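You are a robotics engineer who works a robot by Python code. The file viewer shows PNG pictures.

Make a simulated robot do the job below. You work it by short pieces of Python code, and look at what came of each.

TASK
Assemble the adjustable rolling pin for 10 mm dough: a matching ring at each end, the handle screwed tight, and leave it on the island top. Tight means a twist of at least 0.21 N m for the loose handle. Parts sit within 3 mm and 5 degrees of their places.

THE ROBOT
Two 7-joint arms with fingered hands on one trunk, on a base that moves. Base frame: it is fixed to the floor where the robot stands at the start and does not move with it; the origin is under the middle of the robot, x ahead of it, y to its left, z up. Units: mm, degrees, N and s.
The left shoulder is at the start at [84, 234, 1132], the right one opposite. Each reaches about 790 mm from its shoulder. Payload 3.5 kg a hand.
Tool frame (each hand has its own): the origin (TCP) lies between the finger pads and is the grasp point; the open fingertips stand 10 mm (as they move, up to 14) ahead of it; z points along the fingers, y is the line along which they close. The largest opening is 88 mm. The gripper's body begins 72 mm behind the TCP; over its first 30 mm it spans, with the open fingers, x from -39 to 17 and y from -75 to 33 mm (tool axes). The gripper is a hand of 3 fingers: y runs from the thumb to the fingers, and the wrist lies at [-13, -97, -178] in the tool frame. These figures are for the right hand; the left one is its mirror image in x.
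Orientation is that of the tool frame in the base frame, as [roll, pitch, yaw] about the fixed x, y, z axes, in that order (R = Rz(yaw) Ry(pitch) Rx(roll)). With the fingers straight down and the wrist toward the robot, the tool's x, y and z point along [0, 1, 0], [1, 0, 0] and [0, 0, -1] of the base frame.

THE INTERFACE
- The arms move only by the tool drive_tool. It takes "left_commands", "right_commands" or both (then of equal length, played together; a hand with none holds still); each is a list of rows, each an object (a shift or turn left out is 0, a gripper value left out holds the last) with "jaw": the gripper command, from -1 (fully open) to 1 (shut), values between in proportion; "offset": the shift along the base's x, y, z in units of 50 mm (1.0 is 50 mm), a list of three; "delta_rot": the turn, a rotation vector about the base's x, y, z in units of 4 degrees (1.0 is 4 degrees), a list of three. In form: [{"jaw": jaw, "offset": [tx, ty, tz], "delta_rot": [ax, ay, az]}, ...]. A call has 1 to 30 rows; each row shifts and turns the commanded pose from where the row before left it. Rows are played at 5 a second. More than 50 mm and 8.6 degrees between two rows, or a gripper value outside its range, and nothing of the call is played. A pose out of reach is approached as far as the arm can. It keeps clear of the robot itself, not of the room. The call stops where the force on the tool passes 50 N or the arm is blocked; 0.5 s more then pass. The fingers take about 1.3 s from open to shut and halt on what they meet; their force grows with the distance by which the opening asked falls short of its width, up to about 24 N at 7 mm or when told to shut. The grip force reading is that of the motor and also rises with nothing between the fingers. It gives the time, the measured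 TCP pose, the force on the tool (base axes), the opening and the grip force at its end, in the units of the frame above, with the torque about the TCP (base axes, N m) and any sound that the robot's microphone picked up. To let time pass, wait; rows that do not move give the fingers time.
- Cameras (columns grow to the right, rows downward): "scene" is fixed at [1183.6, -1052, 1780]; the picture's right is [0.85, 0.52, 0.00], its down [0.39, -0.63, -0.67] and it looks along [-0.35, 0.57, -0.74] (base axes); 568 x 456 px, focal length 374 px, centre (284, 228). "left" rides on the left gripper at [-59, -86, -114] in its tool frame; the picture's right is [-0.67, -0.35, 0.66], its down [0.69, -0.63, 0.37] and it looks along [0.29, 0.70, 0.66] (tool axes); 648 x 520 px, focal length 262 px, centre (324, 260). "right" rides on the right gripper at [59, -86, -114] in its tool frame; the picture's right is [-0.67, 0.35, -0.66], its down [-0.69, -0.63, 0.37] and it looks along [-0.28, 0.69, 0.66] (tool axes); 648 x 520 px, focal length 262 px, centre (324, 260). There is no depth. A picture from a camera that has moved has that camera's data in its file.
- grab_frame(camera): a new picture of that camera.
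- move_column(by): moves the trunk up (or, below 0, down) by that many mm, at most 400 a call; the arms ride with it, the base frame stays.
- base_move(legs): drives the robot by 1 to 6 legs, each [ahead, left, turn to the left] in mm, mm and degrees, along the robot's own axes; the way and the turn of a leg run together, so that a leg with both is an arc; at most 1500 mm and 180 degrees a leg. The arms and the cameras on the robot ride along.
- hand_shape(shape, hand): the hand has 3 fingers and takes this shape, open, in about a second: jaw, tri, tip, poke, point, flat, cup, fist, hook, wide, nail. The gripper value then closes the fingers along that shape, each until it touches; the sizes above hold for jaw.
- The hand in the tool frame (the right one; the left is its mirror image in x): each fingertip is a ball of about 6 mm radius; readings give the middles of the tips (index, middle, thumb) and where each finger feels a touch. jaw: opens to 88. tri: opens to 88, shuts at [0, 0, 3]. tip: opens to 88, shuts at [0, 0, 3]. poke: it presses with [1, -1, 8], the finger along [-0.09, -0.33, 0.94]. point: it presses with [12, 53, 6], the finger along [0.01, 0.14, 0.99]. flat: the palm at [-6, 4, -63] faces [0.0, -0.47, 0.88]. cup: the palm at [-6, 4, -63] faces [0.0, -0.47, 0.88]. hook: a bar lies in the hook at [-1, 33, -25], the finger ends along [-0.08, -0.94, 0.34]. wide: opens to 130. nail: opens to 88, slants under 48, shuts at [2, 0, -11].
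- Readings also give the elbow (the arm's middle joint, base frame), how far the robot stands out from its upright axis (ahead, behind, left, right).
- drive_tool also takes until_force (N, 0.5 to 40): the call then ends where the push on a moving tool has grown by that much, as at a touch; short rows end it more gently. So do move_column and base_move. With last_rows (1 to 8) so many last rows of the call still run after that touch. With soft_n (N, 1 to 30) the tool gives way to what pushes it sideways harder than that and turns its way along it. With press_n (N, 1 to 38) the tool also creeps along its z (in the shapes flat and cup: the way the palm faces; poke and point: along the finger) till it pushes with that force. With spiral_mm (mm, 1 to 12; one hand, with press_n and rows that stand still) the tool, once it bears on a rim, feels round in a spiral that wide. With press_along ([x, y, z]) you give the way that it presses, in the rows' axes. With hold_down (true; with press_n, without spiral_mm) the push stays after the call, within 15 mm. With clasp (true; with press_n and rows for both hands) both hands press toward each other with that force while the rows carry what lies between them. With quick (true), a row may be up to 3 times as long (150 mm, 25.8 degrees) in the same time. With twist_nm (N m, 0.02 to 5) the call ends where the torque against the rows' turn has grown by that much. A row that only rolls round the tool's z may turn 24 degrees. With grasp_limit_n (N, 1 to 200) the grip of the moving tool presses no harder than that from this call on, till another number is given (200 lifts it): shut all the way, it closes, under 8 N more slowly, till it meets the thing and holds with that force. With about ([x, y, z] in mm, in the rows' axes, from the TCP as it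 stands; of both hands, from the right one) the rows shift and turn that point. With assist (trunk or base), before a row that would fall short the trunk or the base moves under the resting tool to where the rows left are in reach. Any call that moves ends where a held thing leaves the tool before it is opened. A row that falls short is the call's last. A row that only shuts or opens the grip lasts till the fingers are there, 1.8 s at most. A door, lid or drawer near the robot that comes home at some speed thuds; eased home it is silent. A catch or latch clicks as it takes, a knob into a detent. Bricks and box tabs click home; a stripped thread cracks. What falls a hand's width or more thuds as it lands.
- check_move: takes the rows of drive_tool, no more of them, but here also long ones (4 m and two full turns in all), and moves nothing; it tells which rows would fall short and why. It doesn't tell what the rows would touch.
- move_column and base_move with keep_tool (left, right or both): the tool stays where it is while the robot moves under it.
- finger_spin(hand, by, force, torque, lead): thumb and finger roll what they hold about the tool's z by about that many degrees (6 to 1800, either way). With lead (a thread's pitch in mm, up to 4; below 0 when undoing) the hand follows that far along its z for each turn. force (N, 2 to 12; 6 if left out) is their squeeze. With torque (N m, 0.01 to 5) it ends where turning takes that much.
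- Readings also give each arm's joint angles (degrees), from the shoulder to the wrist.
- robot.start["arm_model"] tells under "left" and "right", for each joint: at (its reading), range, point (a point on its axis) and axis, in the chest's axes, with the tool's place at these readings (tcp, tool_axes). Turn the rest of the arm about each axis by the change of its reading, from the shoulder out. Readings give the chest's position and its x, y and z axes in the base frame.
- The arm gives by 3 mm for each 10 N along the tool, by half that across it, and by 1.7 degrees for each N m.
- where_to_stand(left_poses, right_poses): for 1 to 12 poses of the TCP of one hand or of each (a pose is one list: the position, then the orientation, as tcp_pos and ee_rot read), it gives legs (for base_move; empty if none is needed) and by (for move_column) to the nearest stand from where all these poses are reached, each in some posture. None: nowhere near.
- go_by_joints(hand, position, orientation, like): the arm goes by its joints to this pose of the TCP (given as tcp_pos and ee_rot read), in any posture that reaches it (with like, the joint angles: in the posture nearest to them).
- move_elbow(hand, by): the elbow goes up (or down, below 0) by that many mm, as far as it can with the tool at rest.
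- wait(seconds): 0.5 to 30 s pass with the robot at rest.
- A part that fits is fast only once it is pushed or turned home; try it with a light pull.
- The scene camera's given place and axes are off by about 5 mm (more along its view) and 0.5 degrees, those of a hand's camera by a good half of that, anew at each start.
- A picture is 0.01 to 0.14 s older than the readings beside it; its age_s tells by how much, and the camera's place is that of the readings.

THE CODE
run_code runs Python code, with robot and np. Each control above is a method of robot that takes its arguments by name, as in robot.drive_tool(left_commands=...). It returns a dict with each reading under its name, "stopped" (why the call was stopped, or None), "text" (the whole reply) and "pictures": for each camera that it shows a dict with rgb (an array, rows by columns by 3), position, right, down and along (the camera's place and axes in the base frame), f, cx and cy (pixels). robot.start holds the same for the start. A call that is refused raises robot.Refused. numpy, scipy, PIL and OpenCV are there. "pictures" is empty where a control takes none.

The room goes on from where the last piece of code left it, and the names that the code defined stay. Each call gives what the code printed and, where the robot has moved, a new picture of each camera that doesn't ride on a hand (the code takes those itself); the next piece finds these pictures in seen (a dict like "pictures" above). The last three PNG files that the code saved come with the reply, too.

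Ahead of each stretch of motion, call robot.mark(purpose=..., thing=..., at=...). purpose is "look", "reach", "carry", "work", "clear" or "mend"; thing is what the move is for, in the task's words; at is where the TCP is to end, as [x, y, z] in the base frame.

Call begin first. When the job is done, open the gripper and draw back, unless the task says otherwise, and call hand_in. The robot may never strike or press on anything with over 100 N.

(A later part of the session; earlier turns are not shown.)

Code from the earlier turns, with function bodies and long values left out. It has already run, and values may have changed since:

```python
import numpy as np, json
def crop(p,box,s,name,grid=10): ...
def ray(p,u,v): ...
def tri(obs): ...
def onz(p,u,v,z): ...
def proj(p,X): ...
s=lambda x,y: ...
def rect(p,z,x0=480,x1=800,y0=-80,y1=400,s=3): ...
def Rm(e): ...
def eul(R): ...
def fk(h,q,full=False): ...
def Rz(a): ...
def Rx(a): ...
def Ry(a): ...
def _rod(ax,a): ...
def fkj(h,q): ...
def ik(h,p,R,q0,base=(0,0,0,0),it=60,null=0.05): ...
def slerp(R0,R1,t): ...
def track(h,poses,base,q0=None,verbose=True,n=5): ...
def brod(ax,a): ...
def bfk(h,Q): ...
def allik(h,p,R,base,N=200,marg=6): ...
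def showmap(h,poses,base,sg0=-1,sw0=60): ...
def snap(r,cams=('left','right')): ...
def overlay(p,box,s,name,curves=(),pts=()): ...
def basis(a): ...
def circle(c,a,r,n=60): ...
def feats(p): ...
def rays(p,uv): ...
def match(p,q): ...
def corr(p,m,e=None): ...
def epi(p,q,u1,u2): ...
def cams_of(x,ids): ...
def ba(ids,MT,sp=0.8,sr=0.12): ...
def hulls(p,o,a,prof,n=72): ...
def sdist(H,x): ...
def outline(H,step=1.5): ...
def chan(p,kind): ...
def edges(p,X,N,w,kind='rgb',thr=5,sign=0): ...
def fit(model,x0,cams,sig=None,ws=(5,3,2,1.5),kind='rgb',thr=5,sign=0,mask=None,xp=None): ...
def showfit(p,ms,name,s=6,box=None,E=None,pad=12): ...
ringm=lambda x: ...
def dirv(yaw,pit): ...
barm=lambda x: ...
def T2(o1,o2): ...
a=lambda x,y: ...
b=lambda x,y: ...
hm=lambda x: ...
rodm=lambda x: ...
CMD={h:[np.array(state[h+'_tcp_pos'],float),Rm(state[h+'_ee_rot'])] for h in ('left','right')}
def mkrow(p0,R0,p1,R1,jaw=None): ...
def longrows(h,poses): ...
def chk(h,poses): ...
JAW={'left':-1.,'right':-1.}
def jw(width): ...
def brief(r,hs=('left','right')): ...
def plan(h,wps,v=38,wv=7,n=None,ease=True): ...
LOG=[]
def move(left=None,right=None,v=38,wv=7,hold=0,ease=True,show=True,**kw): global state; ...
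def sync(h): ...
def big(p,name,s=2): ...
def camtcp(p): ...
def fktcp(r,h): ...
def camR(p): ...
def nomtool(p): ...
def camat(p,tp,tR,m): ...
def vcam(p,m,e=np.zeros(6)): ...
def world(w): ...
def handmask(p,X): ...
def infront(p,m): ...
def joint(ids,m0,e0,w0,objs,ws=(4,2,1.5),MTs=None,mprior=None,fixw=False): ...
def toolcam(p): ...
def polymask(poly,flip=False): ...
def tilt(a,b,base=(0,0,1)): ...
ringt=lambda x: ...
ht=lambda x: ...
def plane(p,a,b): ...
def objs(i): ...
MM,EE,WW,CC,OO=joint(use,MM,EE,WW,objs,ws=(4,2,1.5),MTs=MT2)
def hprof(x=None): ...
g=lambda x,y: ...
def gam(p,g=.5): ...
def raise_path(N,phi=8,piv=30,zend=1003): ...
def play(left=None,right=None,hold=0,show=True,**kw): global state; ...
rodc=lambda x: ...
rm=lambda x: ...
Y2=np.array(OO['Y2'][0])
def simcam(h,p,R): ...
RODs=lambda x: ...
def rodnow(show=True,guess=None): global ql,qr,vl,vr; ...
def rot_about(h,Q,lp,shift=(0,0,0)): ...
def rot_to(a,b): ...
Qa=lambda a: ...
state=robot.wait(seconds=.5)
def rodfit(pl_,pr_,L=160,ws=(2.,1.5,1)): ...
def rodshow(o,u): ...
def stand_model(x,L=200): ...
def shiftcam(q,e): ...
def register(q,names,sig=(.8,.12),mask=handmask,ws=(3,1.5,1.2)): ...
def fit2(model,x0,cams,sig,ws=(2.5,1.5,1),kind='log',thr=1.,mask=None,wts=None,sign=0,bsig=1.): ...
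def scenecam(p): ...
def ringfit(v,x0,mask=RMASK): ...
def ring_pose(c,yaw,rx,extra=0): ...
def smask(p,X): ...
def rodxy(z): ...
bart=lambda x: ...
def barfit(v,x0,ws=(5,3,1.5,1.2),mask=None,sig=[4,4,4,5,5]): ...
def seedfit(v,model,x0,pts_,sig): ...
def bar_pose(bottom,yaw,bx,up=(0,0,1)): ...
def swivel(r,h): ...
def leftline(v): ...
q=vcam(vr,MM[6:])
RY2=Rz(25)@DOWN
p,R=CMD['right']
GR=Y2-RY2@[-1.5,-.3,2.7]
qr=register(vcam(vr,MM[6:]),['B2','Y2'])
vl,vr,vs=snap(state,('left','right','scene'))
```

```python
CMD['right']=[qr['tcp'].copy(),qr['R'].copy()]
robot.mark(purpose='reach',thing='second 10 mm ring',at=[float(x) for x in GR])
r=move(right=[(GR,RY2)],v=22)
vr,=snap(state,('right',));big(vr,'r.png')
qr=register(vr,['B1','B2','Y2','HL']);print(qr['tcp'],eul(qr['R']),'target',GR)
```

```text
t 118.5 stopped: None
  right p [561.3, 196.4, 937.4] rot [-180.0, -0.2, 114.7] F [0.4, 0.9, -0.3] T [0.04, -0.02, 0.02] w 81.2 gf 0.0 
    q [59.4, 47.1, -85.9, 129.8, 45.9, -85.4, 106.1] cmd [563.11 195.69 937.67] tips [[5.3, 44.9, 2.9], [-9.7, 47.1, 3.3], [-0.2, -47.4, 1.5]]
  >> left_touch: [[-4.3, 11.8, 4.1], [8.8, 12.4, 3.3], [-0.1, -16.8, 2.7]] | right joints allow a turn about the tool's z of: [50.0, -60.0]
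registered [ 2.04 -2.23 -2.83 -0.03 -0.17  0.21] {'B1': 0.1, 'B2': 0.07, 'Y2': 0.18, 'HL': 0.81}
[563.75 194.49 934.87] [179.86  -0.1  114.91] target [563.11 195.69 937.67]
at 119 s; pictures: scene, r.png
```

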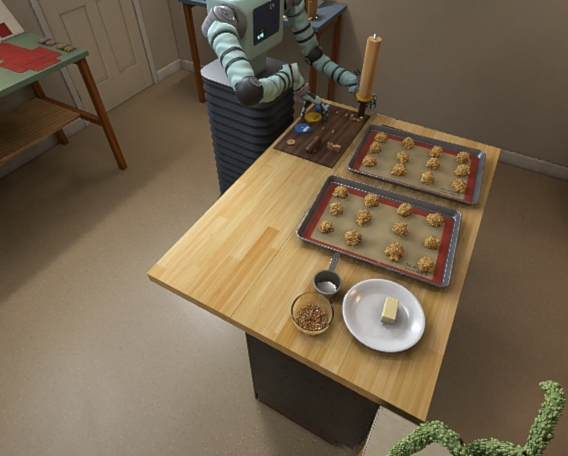

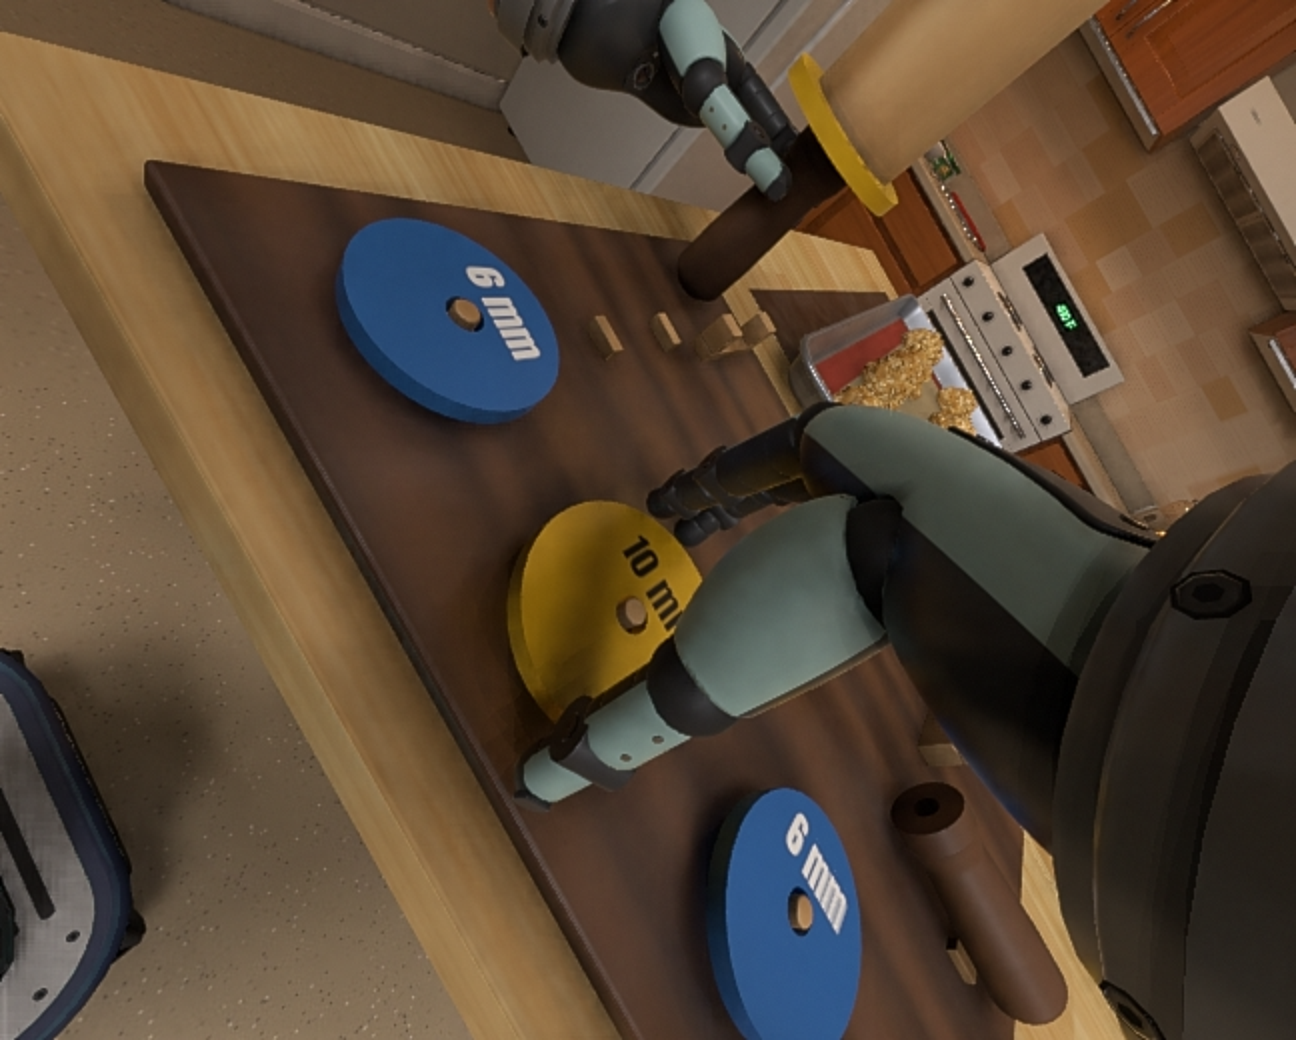

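```python
rx0=ringfit(vr,[-1.5,-.3,1,0,0])
print(qr['R'].T@(Y2-qr['tcp']))
vr2,=snap(state,('right',))
q2=register(vr2,['B1','B2','Y2']);print(q2['tcp'],eul(q2['R']),vr2['tcp'],vr2.get('nt'))
```

```text
ring in tool [-1.23 -0.91  1.44  0.46 -0.25] [0.13]
[-0.14 -0.37 -0.1 ]
registered [ 2.21 -2.26 -2.56 -0.02 -0.05  0.19] {'B1': 0.09, 'B2': 0.07, 'Y2': 0.21}
[563.66 194.43 934.93] [179.96  -0.16 114.89] [561.3 196.4 937.4] None
at 119 s; pictures: a.png
```

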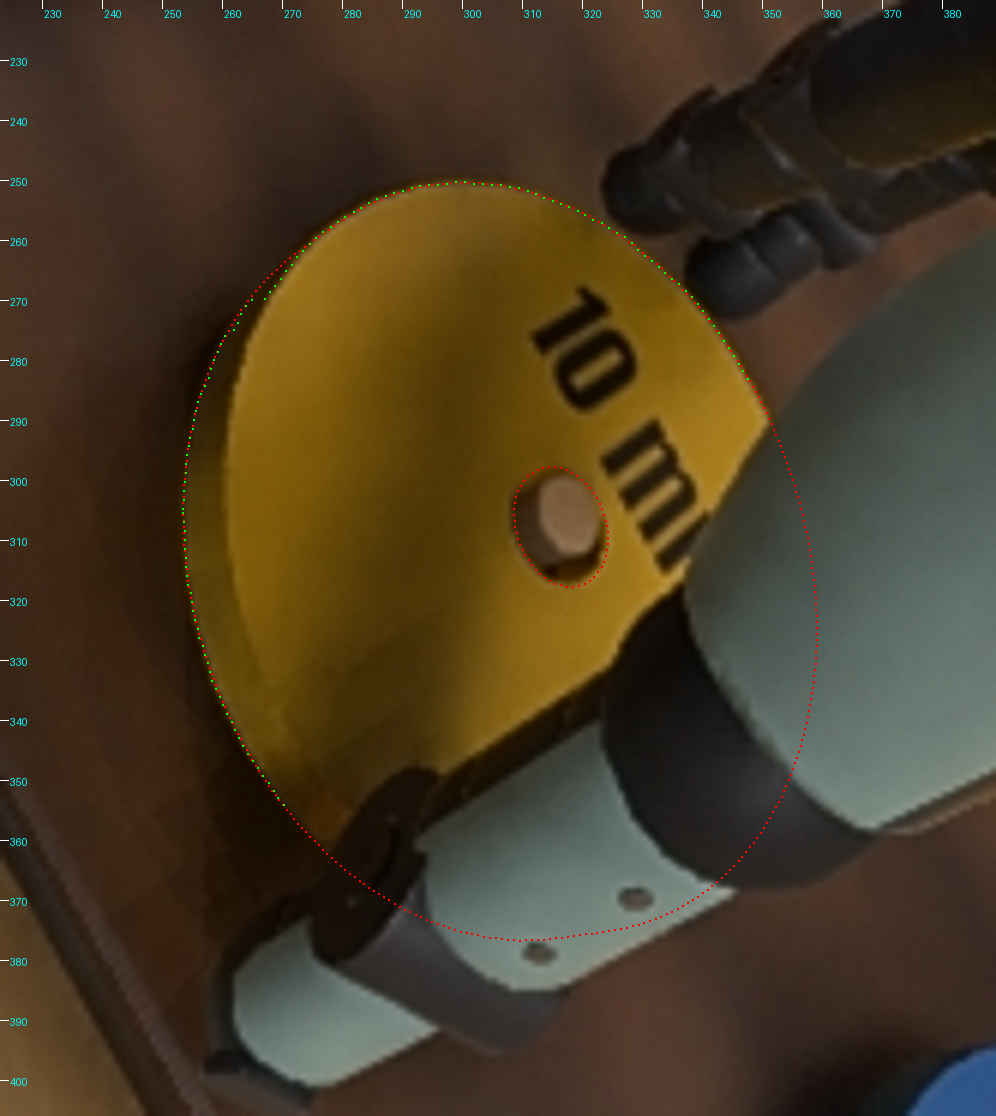

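```python
CMD['right']=[q2['tcp'].copy(),RY2.copy()]
G2=q2['tcp']+np.array([-.4,.8,2.0])
robot.mark(purpose='reach',thing='second 10 mm ring',at=[float(x) for x in G2])
rows=[mkrow(CMD['right'][0],RY2,G2,RY2)]
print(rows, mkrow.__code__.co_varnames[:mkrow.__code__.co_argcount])
rows[0]['jaw']=jw(80)
rows+= [{'jaw':jw(55)}]+[{'jaw':jw(55)}]
r=robot.drive_tool(right_commands=rows,grasp_limit_n=8);state=r;LOG.append(r);JAW['right']=jw(55);CMD['right']=[G2,RY2]
brief(r,('right',));print(r.get('right_touch'))
vr,=snap(state,('right',));rx=ringfit(vr,[-1.5,-.3,2.7,0,0])
```

```text
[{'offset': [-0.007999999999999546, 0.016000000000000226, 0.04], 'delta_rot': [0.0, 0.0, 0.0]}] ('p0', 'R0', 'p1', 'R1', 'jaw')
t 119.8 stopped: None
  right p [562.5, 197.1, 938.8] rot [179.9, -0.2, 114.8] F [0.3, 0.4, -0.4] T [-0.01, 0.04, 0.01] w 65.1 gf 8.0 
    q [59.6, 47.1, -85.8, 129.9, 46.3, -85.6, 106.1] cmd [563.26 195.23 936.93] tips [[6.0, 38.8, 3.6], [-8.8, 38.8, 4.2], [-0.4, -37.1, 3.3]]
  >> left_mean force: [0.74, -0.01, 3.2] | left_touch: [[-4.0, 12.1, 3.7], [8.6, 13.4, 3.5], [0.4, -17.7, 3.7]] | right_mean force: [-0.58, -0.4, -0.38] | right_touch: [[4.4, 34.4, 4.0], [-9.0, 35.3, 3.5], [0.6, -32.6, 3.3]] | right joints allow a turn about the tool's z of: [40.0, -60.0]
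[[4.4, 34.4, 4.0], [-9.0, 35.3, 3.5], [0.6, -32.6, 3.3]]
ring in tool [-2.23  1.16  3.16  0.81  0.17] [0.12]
at 120 s; pictures: scene, a.png
```

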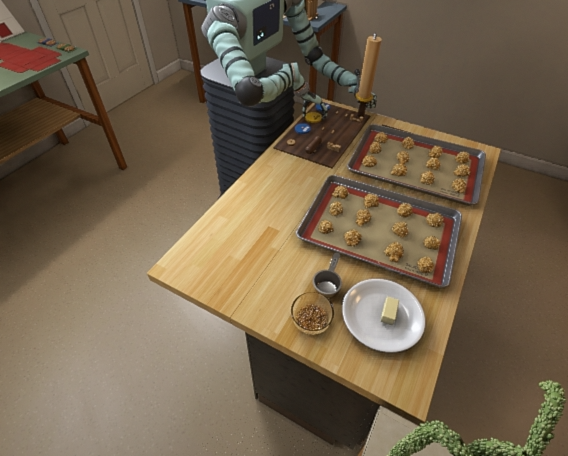

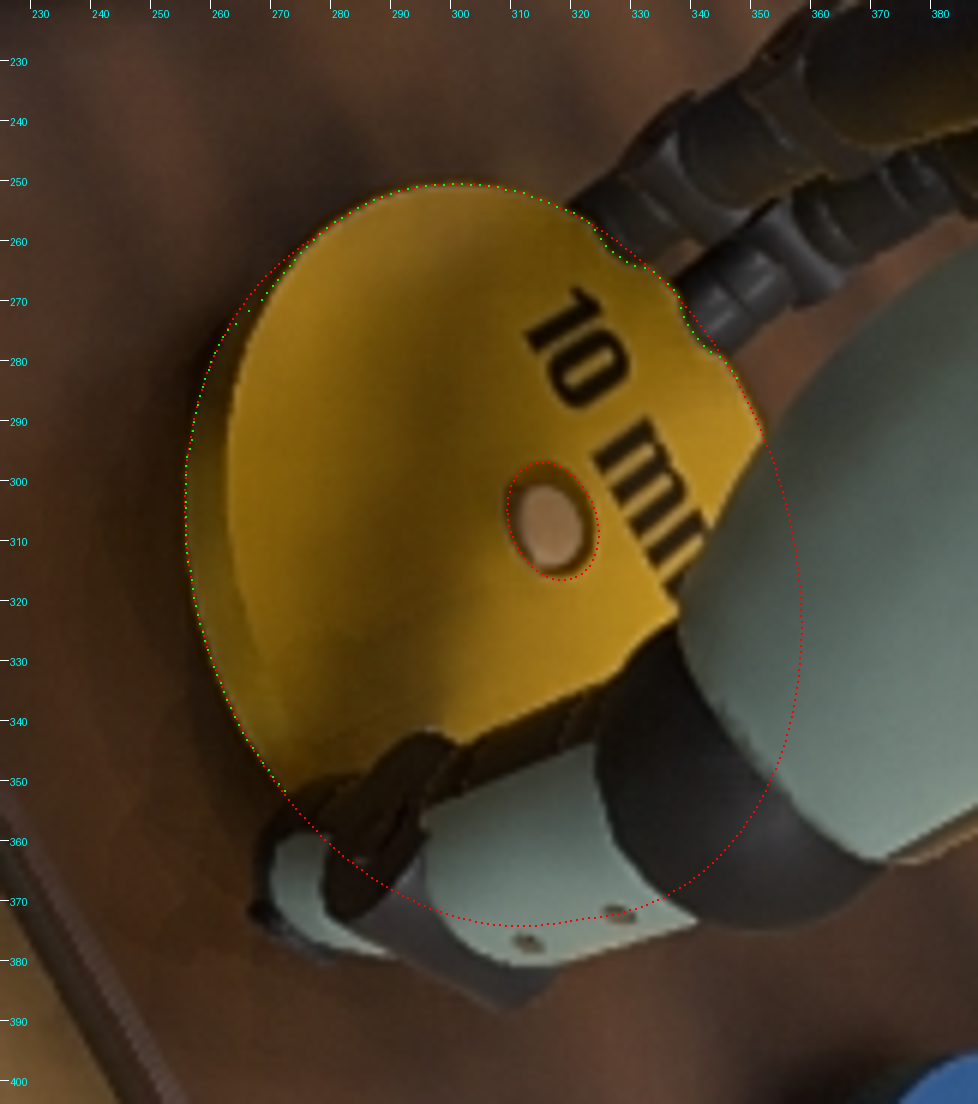

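```python
robot.mark(purpose='carry',thing='second 10 mm ring',at=[724.5,323,1246])
wp=[(G2+[0,0,14],RY2),(G2+[3,0,45],RY2),(np.array([640,207,1200.]),RY2),(np.array([706,266,1276.]),RY2)]
c=robot.check_move(right_commands=longrows('right',wp));print(c['text'])
```

```text
every row is in reach
right fingertips at the last pose, as now bent (base frame): [[739.0, 290.0, 1275.0], [745.0, 276.0, 1275.0], [673.0, 252.0, 1276.0]]
at 120 s; pictures: scene
```

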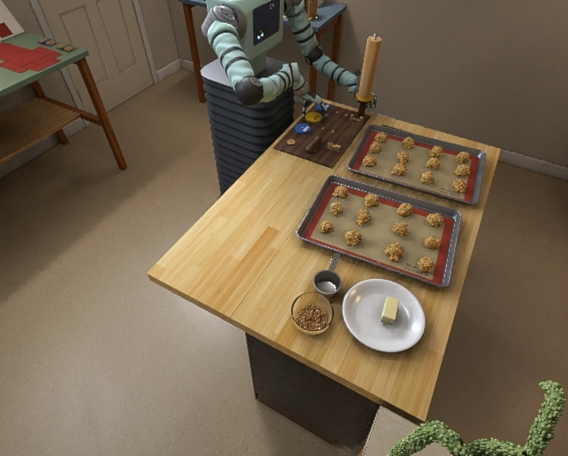

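```python
r=move(right=wp,v=36,show=False);brief(r)
vl,vr=snap(state);big(vr,'r.png');rx=ringfit(vr,rx)
```

```text
t 122.9 stopped: None
  left p [725.0, 325.2, 988.6] rot [-19.1, 82.8, -107.5] F [0.5, 0.2, 3.9] T [-0.01, -0.03, -0.03] w 21.6 gf 13.2 
    q [16.3, 18.3, -18.7, 79.8, 132.8, -37.7, 5.0] cmd [725.5 325.  987.7] tips [[-4.3, 15.8, 3.7], [9.2, 16.8, 3.2], [0.0, -20.2, 3.2]]
  right p [705.8, 267.4, 1279.8] rot [180.0, -0.2, 114.8] F [1.4, -0.1, -0.3] T [0.0, 0.01, 0.03] w 64.9 gf 8.3 
    q [104.1, 42.9, -65.6, 94.7, 108.5, -93.3, 80.2] cmd [ 706.  266. 1276.] tips [[6.1, 38.2, 3.4], [-8.8, 38.8, 4.2], [-0.4, -37.1, 3.3]]
  >> left_touch: [[-4.2, 12.6, 3.7], [9.5, 12.8, 2.8], [-0.4, -16.5, 3.8]] | right_touch: [[4.2, 35.4, 4.4], [-9.1, 34.6, 4.0], [0.8, -32.0, 3.5]] | right joints allow a turn about the tool's z of: [90.0, -100.0]
ring in tool [-3.57  3.03  5.86 -0.46 -0.25] [0.11]
at 123 s; pictures: scene, r.png, a.png
```

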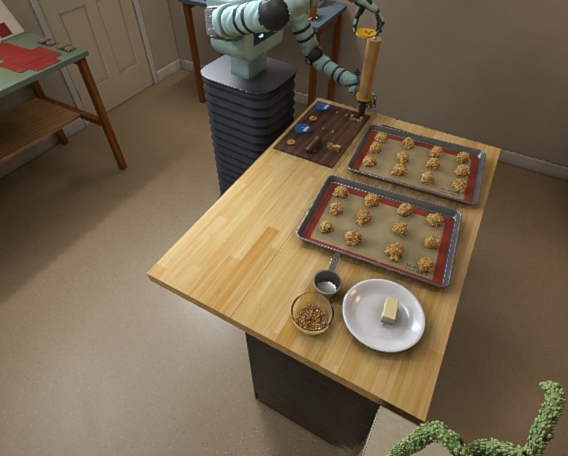

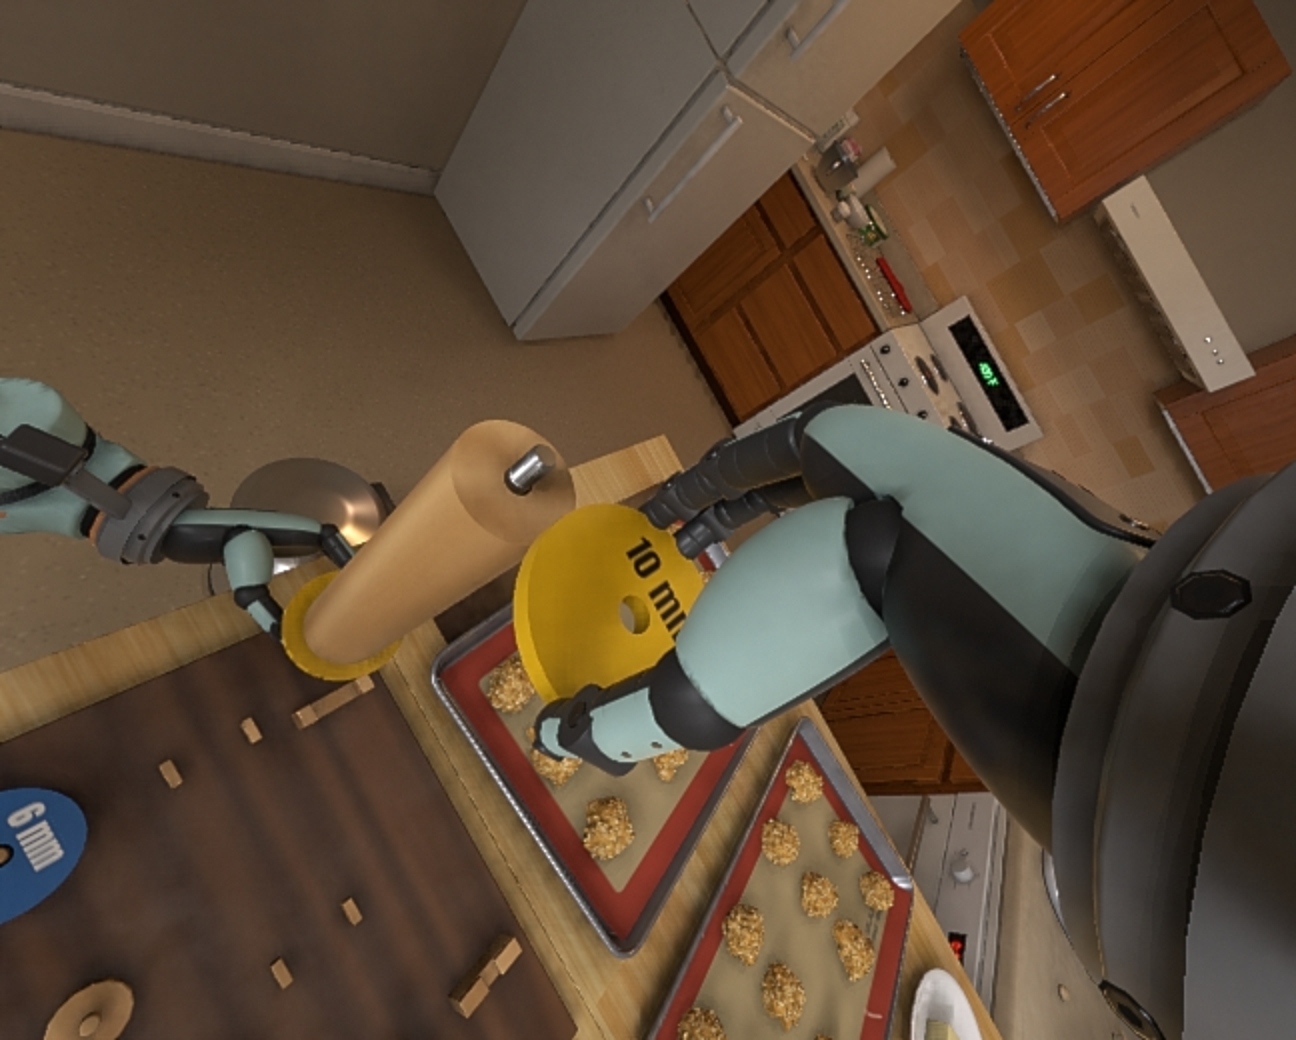

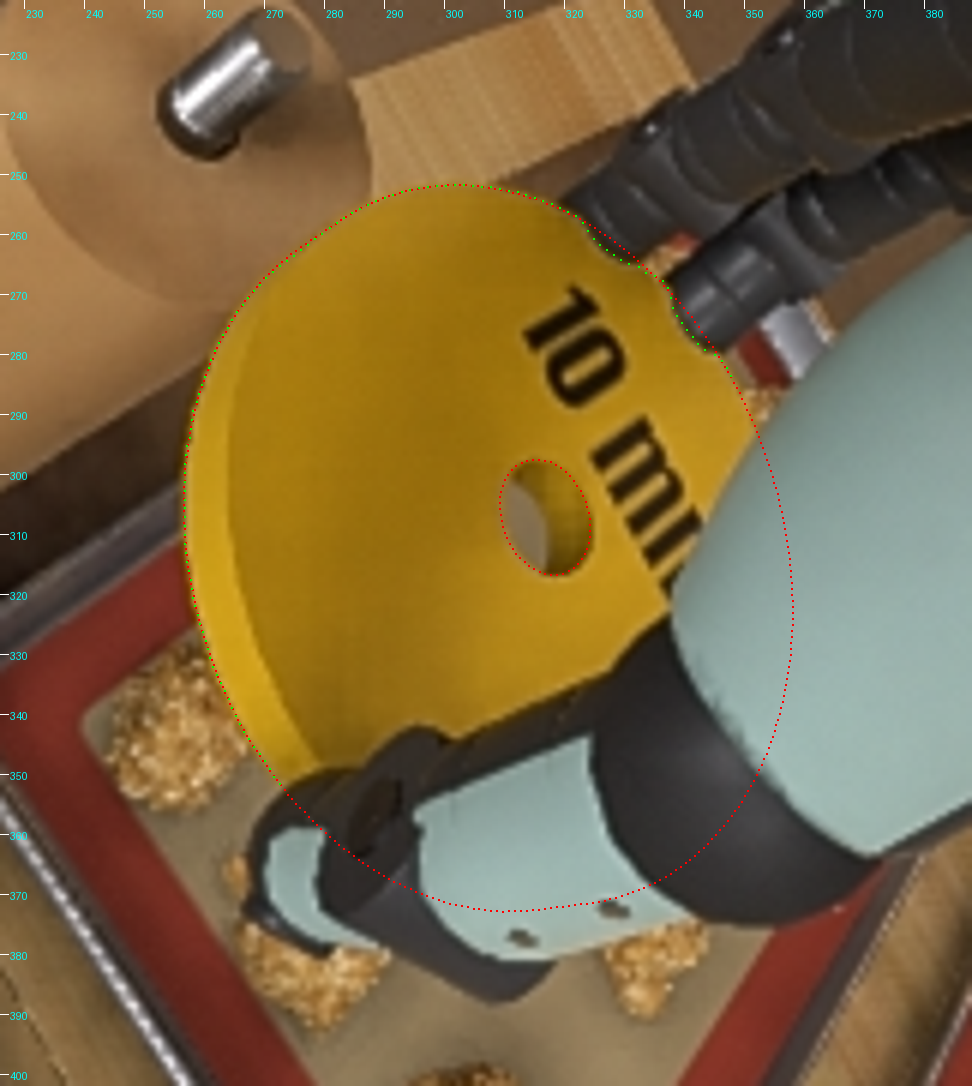

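```python
rx=np.array([-2.5,1.5,3.9,0,0])
tc=toolcam(vr)
p_,R_=vr['tcp'],vr['R']
top0=R_.T@(np.array([724.5,323,1239.5])-p_);ax0=R_.T@np.array([0,0,-1.]);print(top0,ax0)
def stackm(x): return (x[:3],tilt(x[3],x[4]),[(0,25),(220,25),(220,35),(227,35)])
def mk(p,X):
    uv=X; ringH=hulls(tc,*ringt(rx))
    return (sdist(ringH,X)>3)&handmask(p,X)
x,res,E=fit(stackm,np.r_[top0,0,0],[tc],sig=[5,5,5,2,2],mask=mk,thr=3)
print(x,res)
showfit(tc,[stackm(x),(x[:3],tilt(x[3],x[4]),[(-18.5,3.5),(-17,5),(0,5)])],'a.png',E=E[0],s=7,pad=10)
print('world top',p_+R_@x[:3],'axis',R_@tilt(x[3],x[4]))
overlay(tc,(235,205,300,270),16,'b.png',curves=[circle(x[:3],tilt(x[3],x[4]),5.7),circle(x[:3]-17*tilt(x[3],x[4]),tilt(x[3],x[4]),5),circle(x[:3]-18.5*tilt(x[3],x[4]),tilt(x[3],x[4]),3.5)])
XS=x
```

```text
[42.49 40.3  40.45] [-0. -0.  1.]
[43.1  38.83 38.87 -0.44  0.1 ] [0.17]
world top [ 722.91  322.93 1241.08] axis [ 0.    0.01 -1.  ]
at 123 s; pictures: a.png, b.png
```

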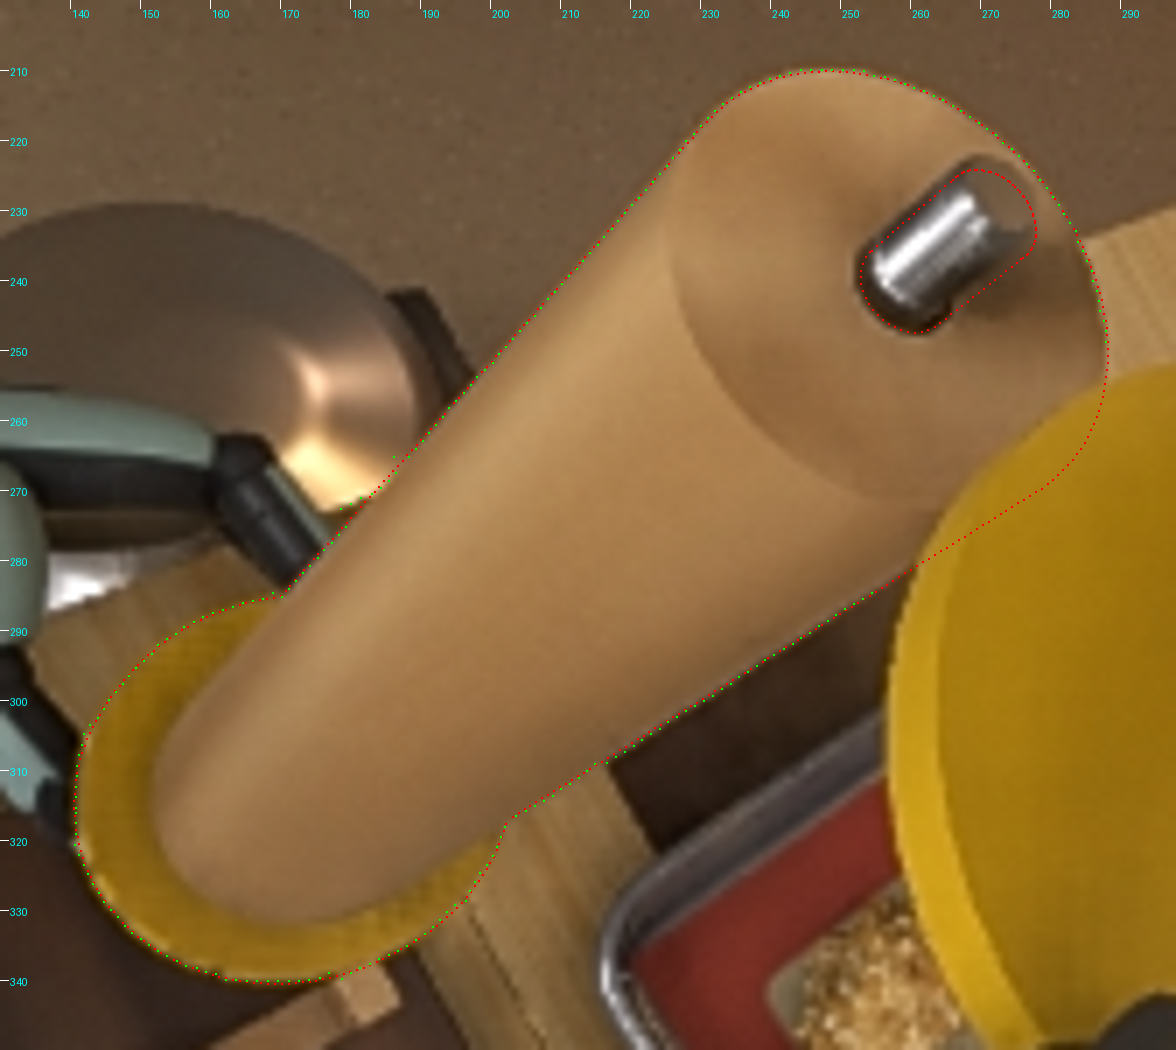

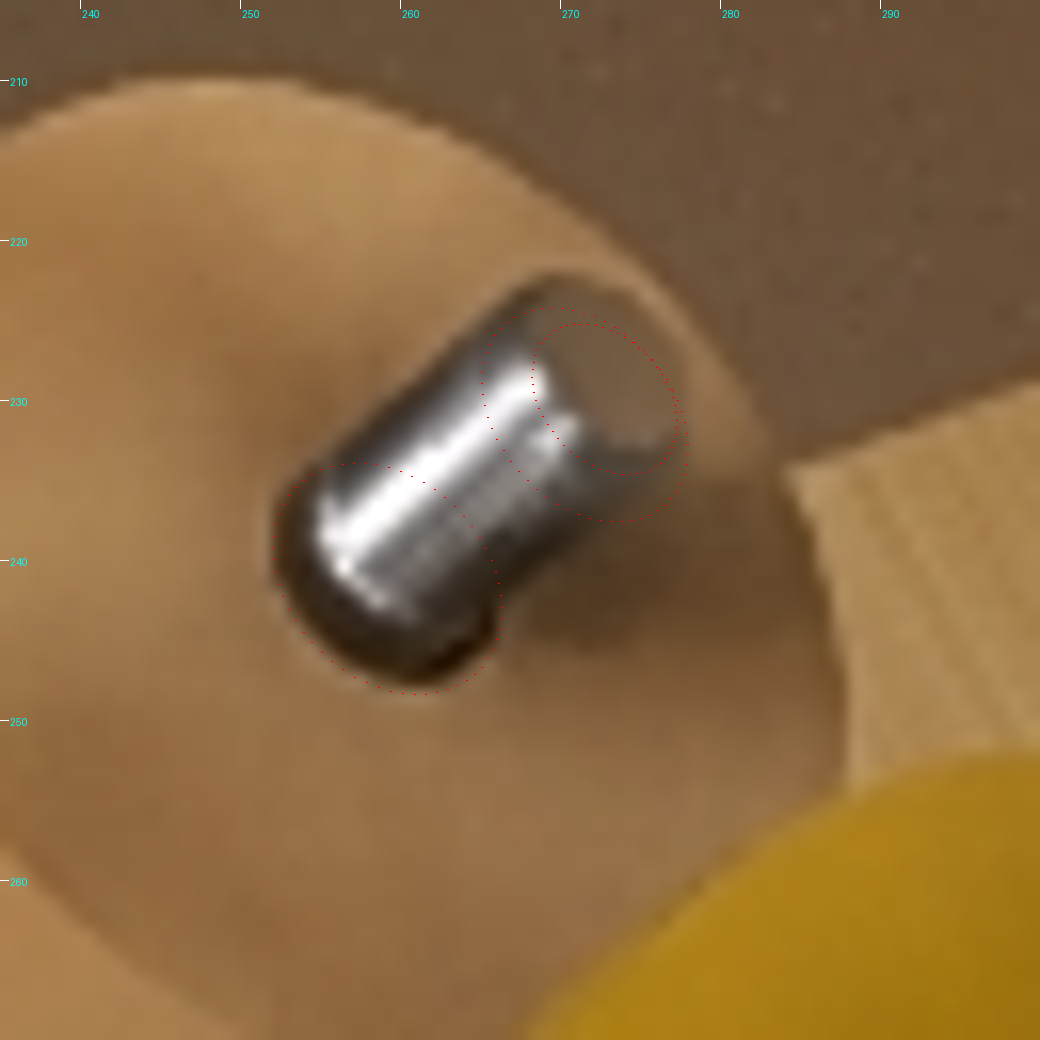

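```python
tipT=onz(tc,272.3,227.6,XS[2]-18.8);print('tip in tool',tipT,'offset from the barrel axis',tipT-XS[:3])
TIPOFF=R_@(tipT-XS[:3]);print(TIPOFF)
d=R_@(tipT-rx[:3]);print(d)
tgt=CMD['right'][0]+d+[0,0,3.5+5]
r=move(right=[(CMD['right'][0]+d*[.8,.8,0]+[0,0,-1],RY2),(tgt,RY2)],v=24,show=False);brief(r,('right',))
vr,=snap(state,('right',));big(vr,'r.png');tc=toolcam(vr)
x0=np.r_[XS[:3]-R_.T@(d+[0,0,8.5]),XS[3:]];print(x0)
x,res,E=fit(stackm,x0,[tc],sig=[3,3,3,1,1],mask=mk,thr=3);print(x,res)
showfit(tc,[stackm(x),ringt(rx)],'a.png',E=E[0],s=7,pad=10)
```

```text
tip in tool [44.38 39.6  20.07] offset from the barrel axis [  1.29   0.77 -18.8 ]
[ 0.19  1.43 18.8 ]
[ 14.9   58.59 -16.01]
t 124.5 stopped: None
  right p [721.1, 326.6, 1271.5] rot [180.0, -0.2, 114.8] F [-0.6, 0.1, -0.3] T [0.02, 0.01, -0.04] w 63.9 gf 7.6 
    q [106.5, 31.8, -67.4, 83.7, 105.4, -92.0, 79.9] cmd [ 720.9   324.59 1268.49] tips [[4.9, 37.9, 4.0], [-8.8, 38.8, 4.2], [-0.4, -37.1, 3.3]]
  >> left_touch: [[-4.9, 11.7, 3.0], [8.7, 13.6, 2.4], [0.8, -16.5, 2.6]] | right_touch: [[2.7, 35.4, 4.0], [-9.5, 34.6, 3.7], [-0.8, -32.3, 3.0]] | right joints allow a turn about the tool's z of: [70.0, -90.0]
[-3.82  0.73 31.2  -0.44  0.1 ]
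[-4.8   1.34 30.33 -0.42  0.07] [0.14]
at 124 s; pictures: scene, r.png, a.png
```

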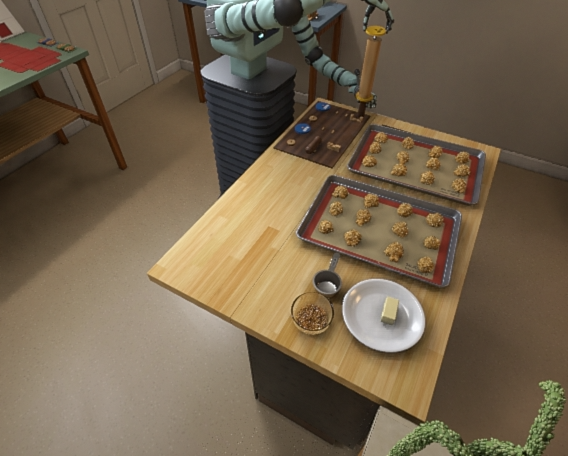

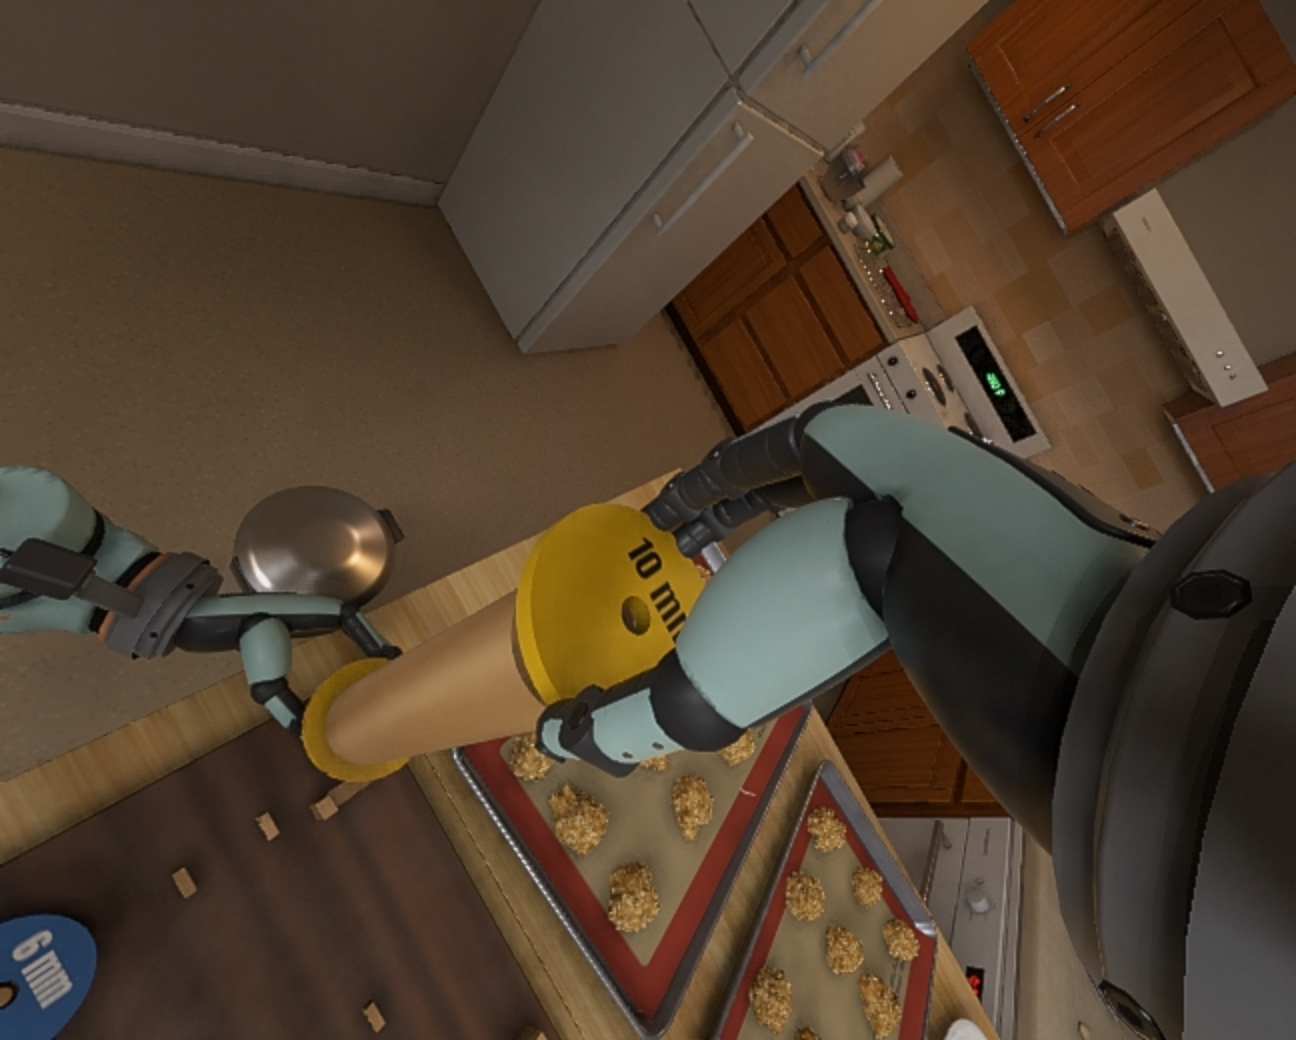

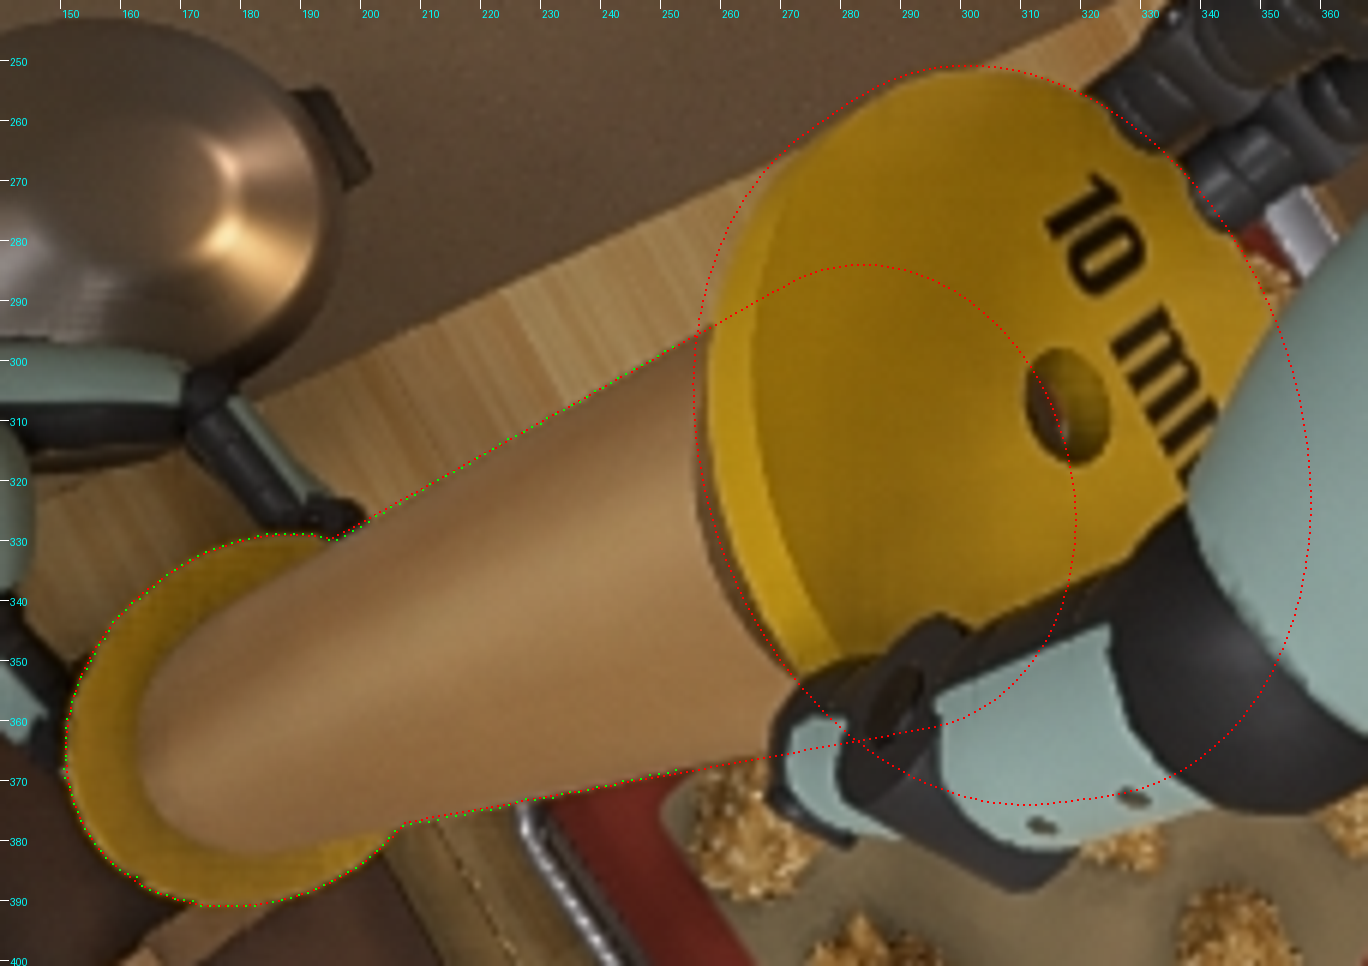

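```python
rx2=ringfit(vr,rx)
tip_now=x[:3]+(tipT-XS[:3]);print('tip',tip_now)
# along the view ray, with y from the fingertips
o=tc['position'];dd=rx2[:3]-o
for yy in (1.2,1.6,2.0,rx2[1]): print(o+dd*(yy-o[1])/dd[1])
```

```text
ring in tool [-3.59  1.72  4.05  0.42  1.63] [0.18]
tip [-3.51  2.11 11.53]
[-3.23  1.2   3.36]
[-3.51  1.6   3.89]
[-3.78  2.    4.43]
[-3.59  1.72  4.05]
at 124 s; pictures: a.png
```

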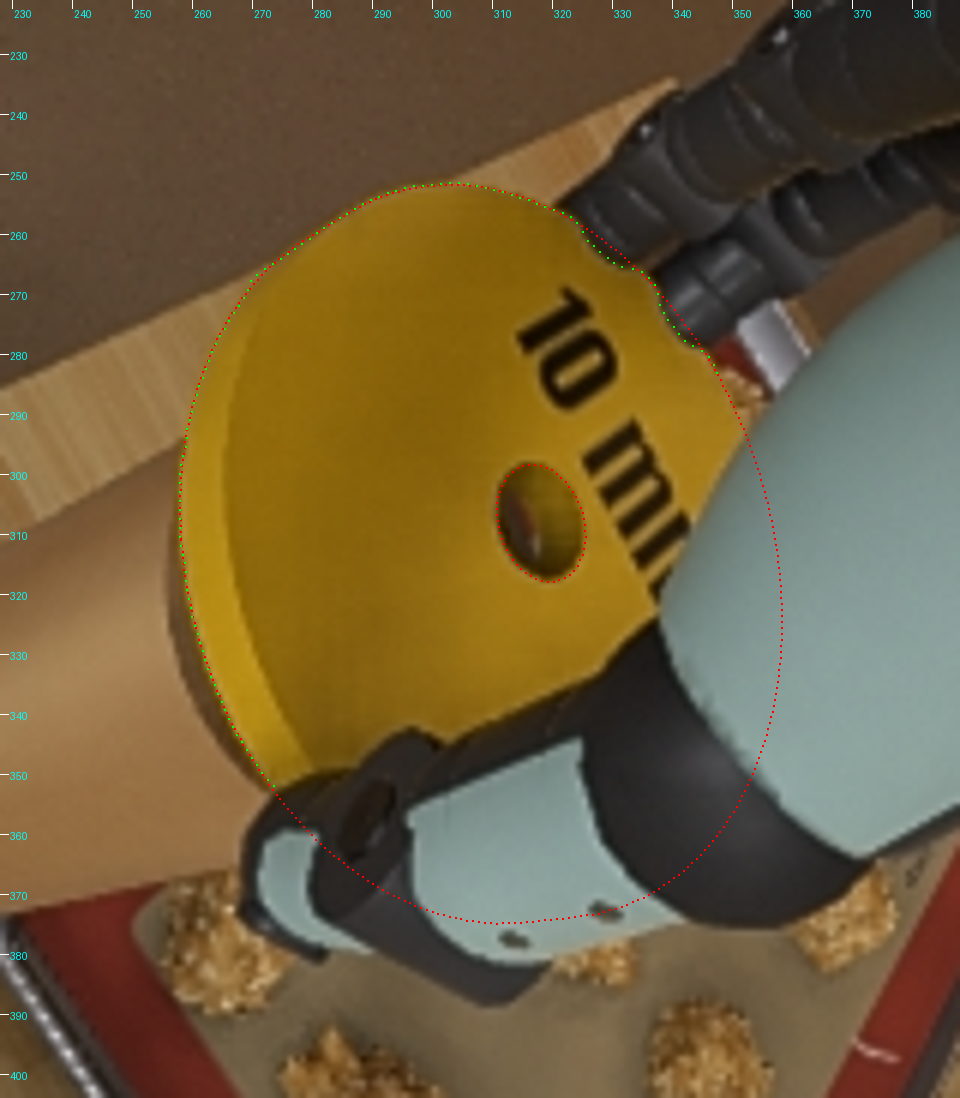

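```python
p0=CMD['right'][0].copy()
r=play(right=[(p0+[0,0,-k],RY2) for k in (2.5,5,7,9)],show=False);brief(r,('right',))
if abs(r['right_wrist_force'][2])<1.8:
    r=play(right=[(p0+[0,0,-k],RY2) for k in (13,17,20,22)],show=False);brief(r)
vl,vr,vs=snap(state,('left','right','scene'));tc=toolcam(vr);crop(vr,(140,230,400,410),5,'r.png');rx3=ringfit(vr,rx2)
x0=x.copy();x0[2]-=p0[2]-CMD['right'][0][2]
x3,res,E=fit(stackm,x0,[tc],sig=[3,3,3,1,1],mask=mk,thr=3);print(x3,res)
```

```text
t 125.6 stopped: None
  right p [721.1, 327.3, 1263.3] rot [179.9, -0.2, 114.8] F [0.4, -0.3, 0.0] T [-0.02, -0.04, 0.0] w 64.3 gf 8.3 
    q [105.6, 31.6, -67.7, 84.0, 104.2, -91.2, 80.0] cmd [ 720.9   324.59 1259.49] tips [[4.9, 37.9, 4.0], [-8.8, 38.8, 4.2], [-0.4, -37.1, 3.3]]
  >> left_touch: [[-4.7, 11.9, 3.1], [8.5, 12.2, 3.3], [-0.9, -16.8, 3.2]] | right_touch: [[3.2, 35.1, 3.4], [-9.3, 34.7, 4.1], [-1.2, -31.7, 2.8]] | right joints allow a turn about the tool's z of: [70.0, -90.0]
t 126.7 stopped: None
  left p [724.7, 325.4, 988.6] rot [-19.1, 82.8, -107.5] F [1.0, -0.4, 2.7] T [-0.01, 0.02, -0.03] w 22.5 gf 12.8 
    q [16.3, 18.3, -18.7, 79.8, 132.8, -37.7, 5.0] cmd [725.5 325.  987.7] tips [[-4.4, 16.4, 3.8], [8.8, 16.3, 2.3], [-0.4, -20.2, 2.2]]
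  right p [720.8, 327.9, 1251.2] rot [179.8, -0.2, 114.8] F [0.3, 0.7, 2.3] T [-0.01, 0.04, 0.03] w 64.2 gf 7.8 
    q [104.4, 31.7, -68.2, 85.4, 102.5, -90.3, 80.7] cmd [ 720.9   324.59 1246.49] tips [[4.9, 37.9, 4.0], [-8.8, 38.8, 4.2], [-0.4, -37.1, 3.3]]
  >> left_touch: [[-4.8, 13.1, 2.0], [9.0, 12.4, 1.8], [-0.8, -15.2, 3.0]] | right_touch: [[2.8, 34.8, 3.8], [-9.5, 35.9, 4.4], [-0.8, -31.9, 2.9]] | right joints allow a turn about the tool's z of: [80.0, -90.0]
ring in tool [-3.7   1.81  3.37  0.82 -0.9 ] [0.12]
[-4.8  -0.76  9.64 -0.55  0.16] [0.12]
at 127 s; pictures: scene, r.png, a.png
```

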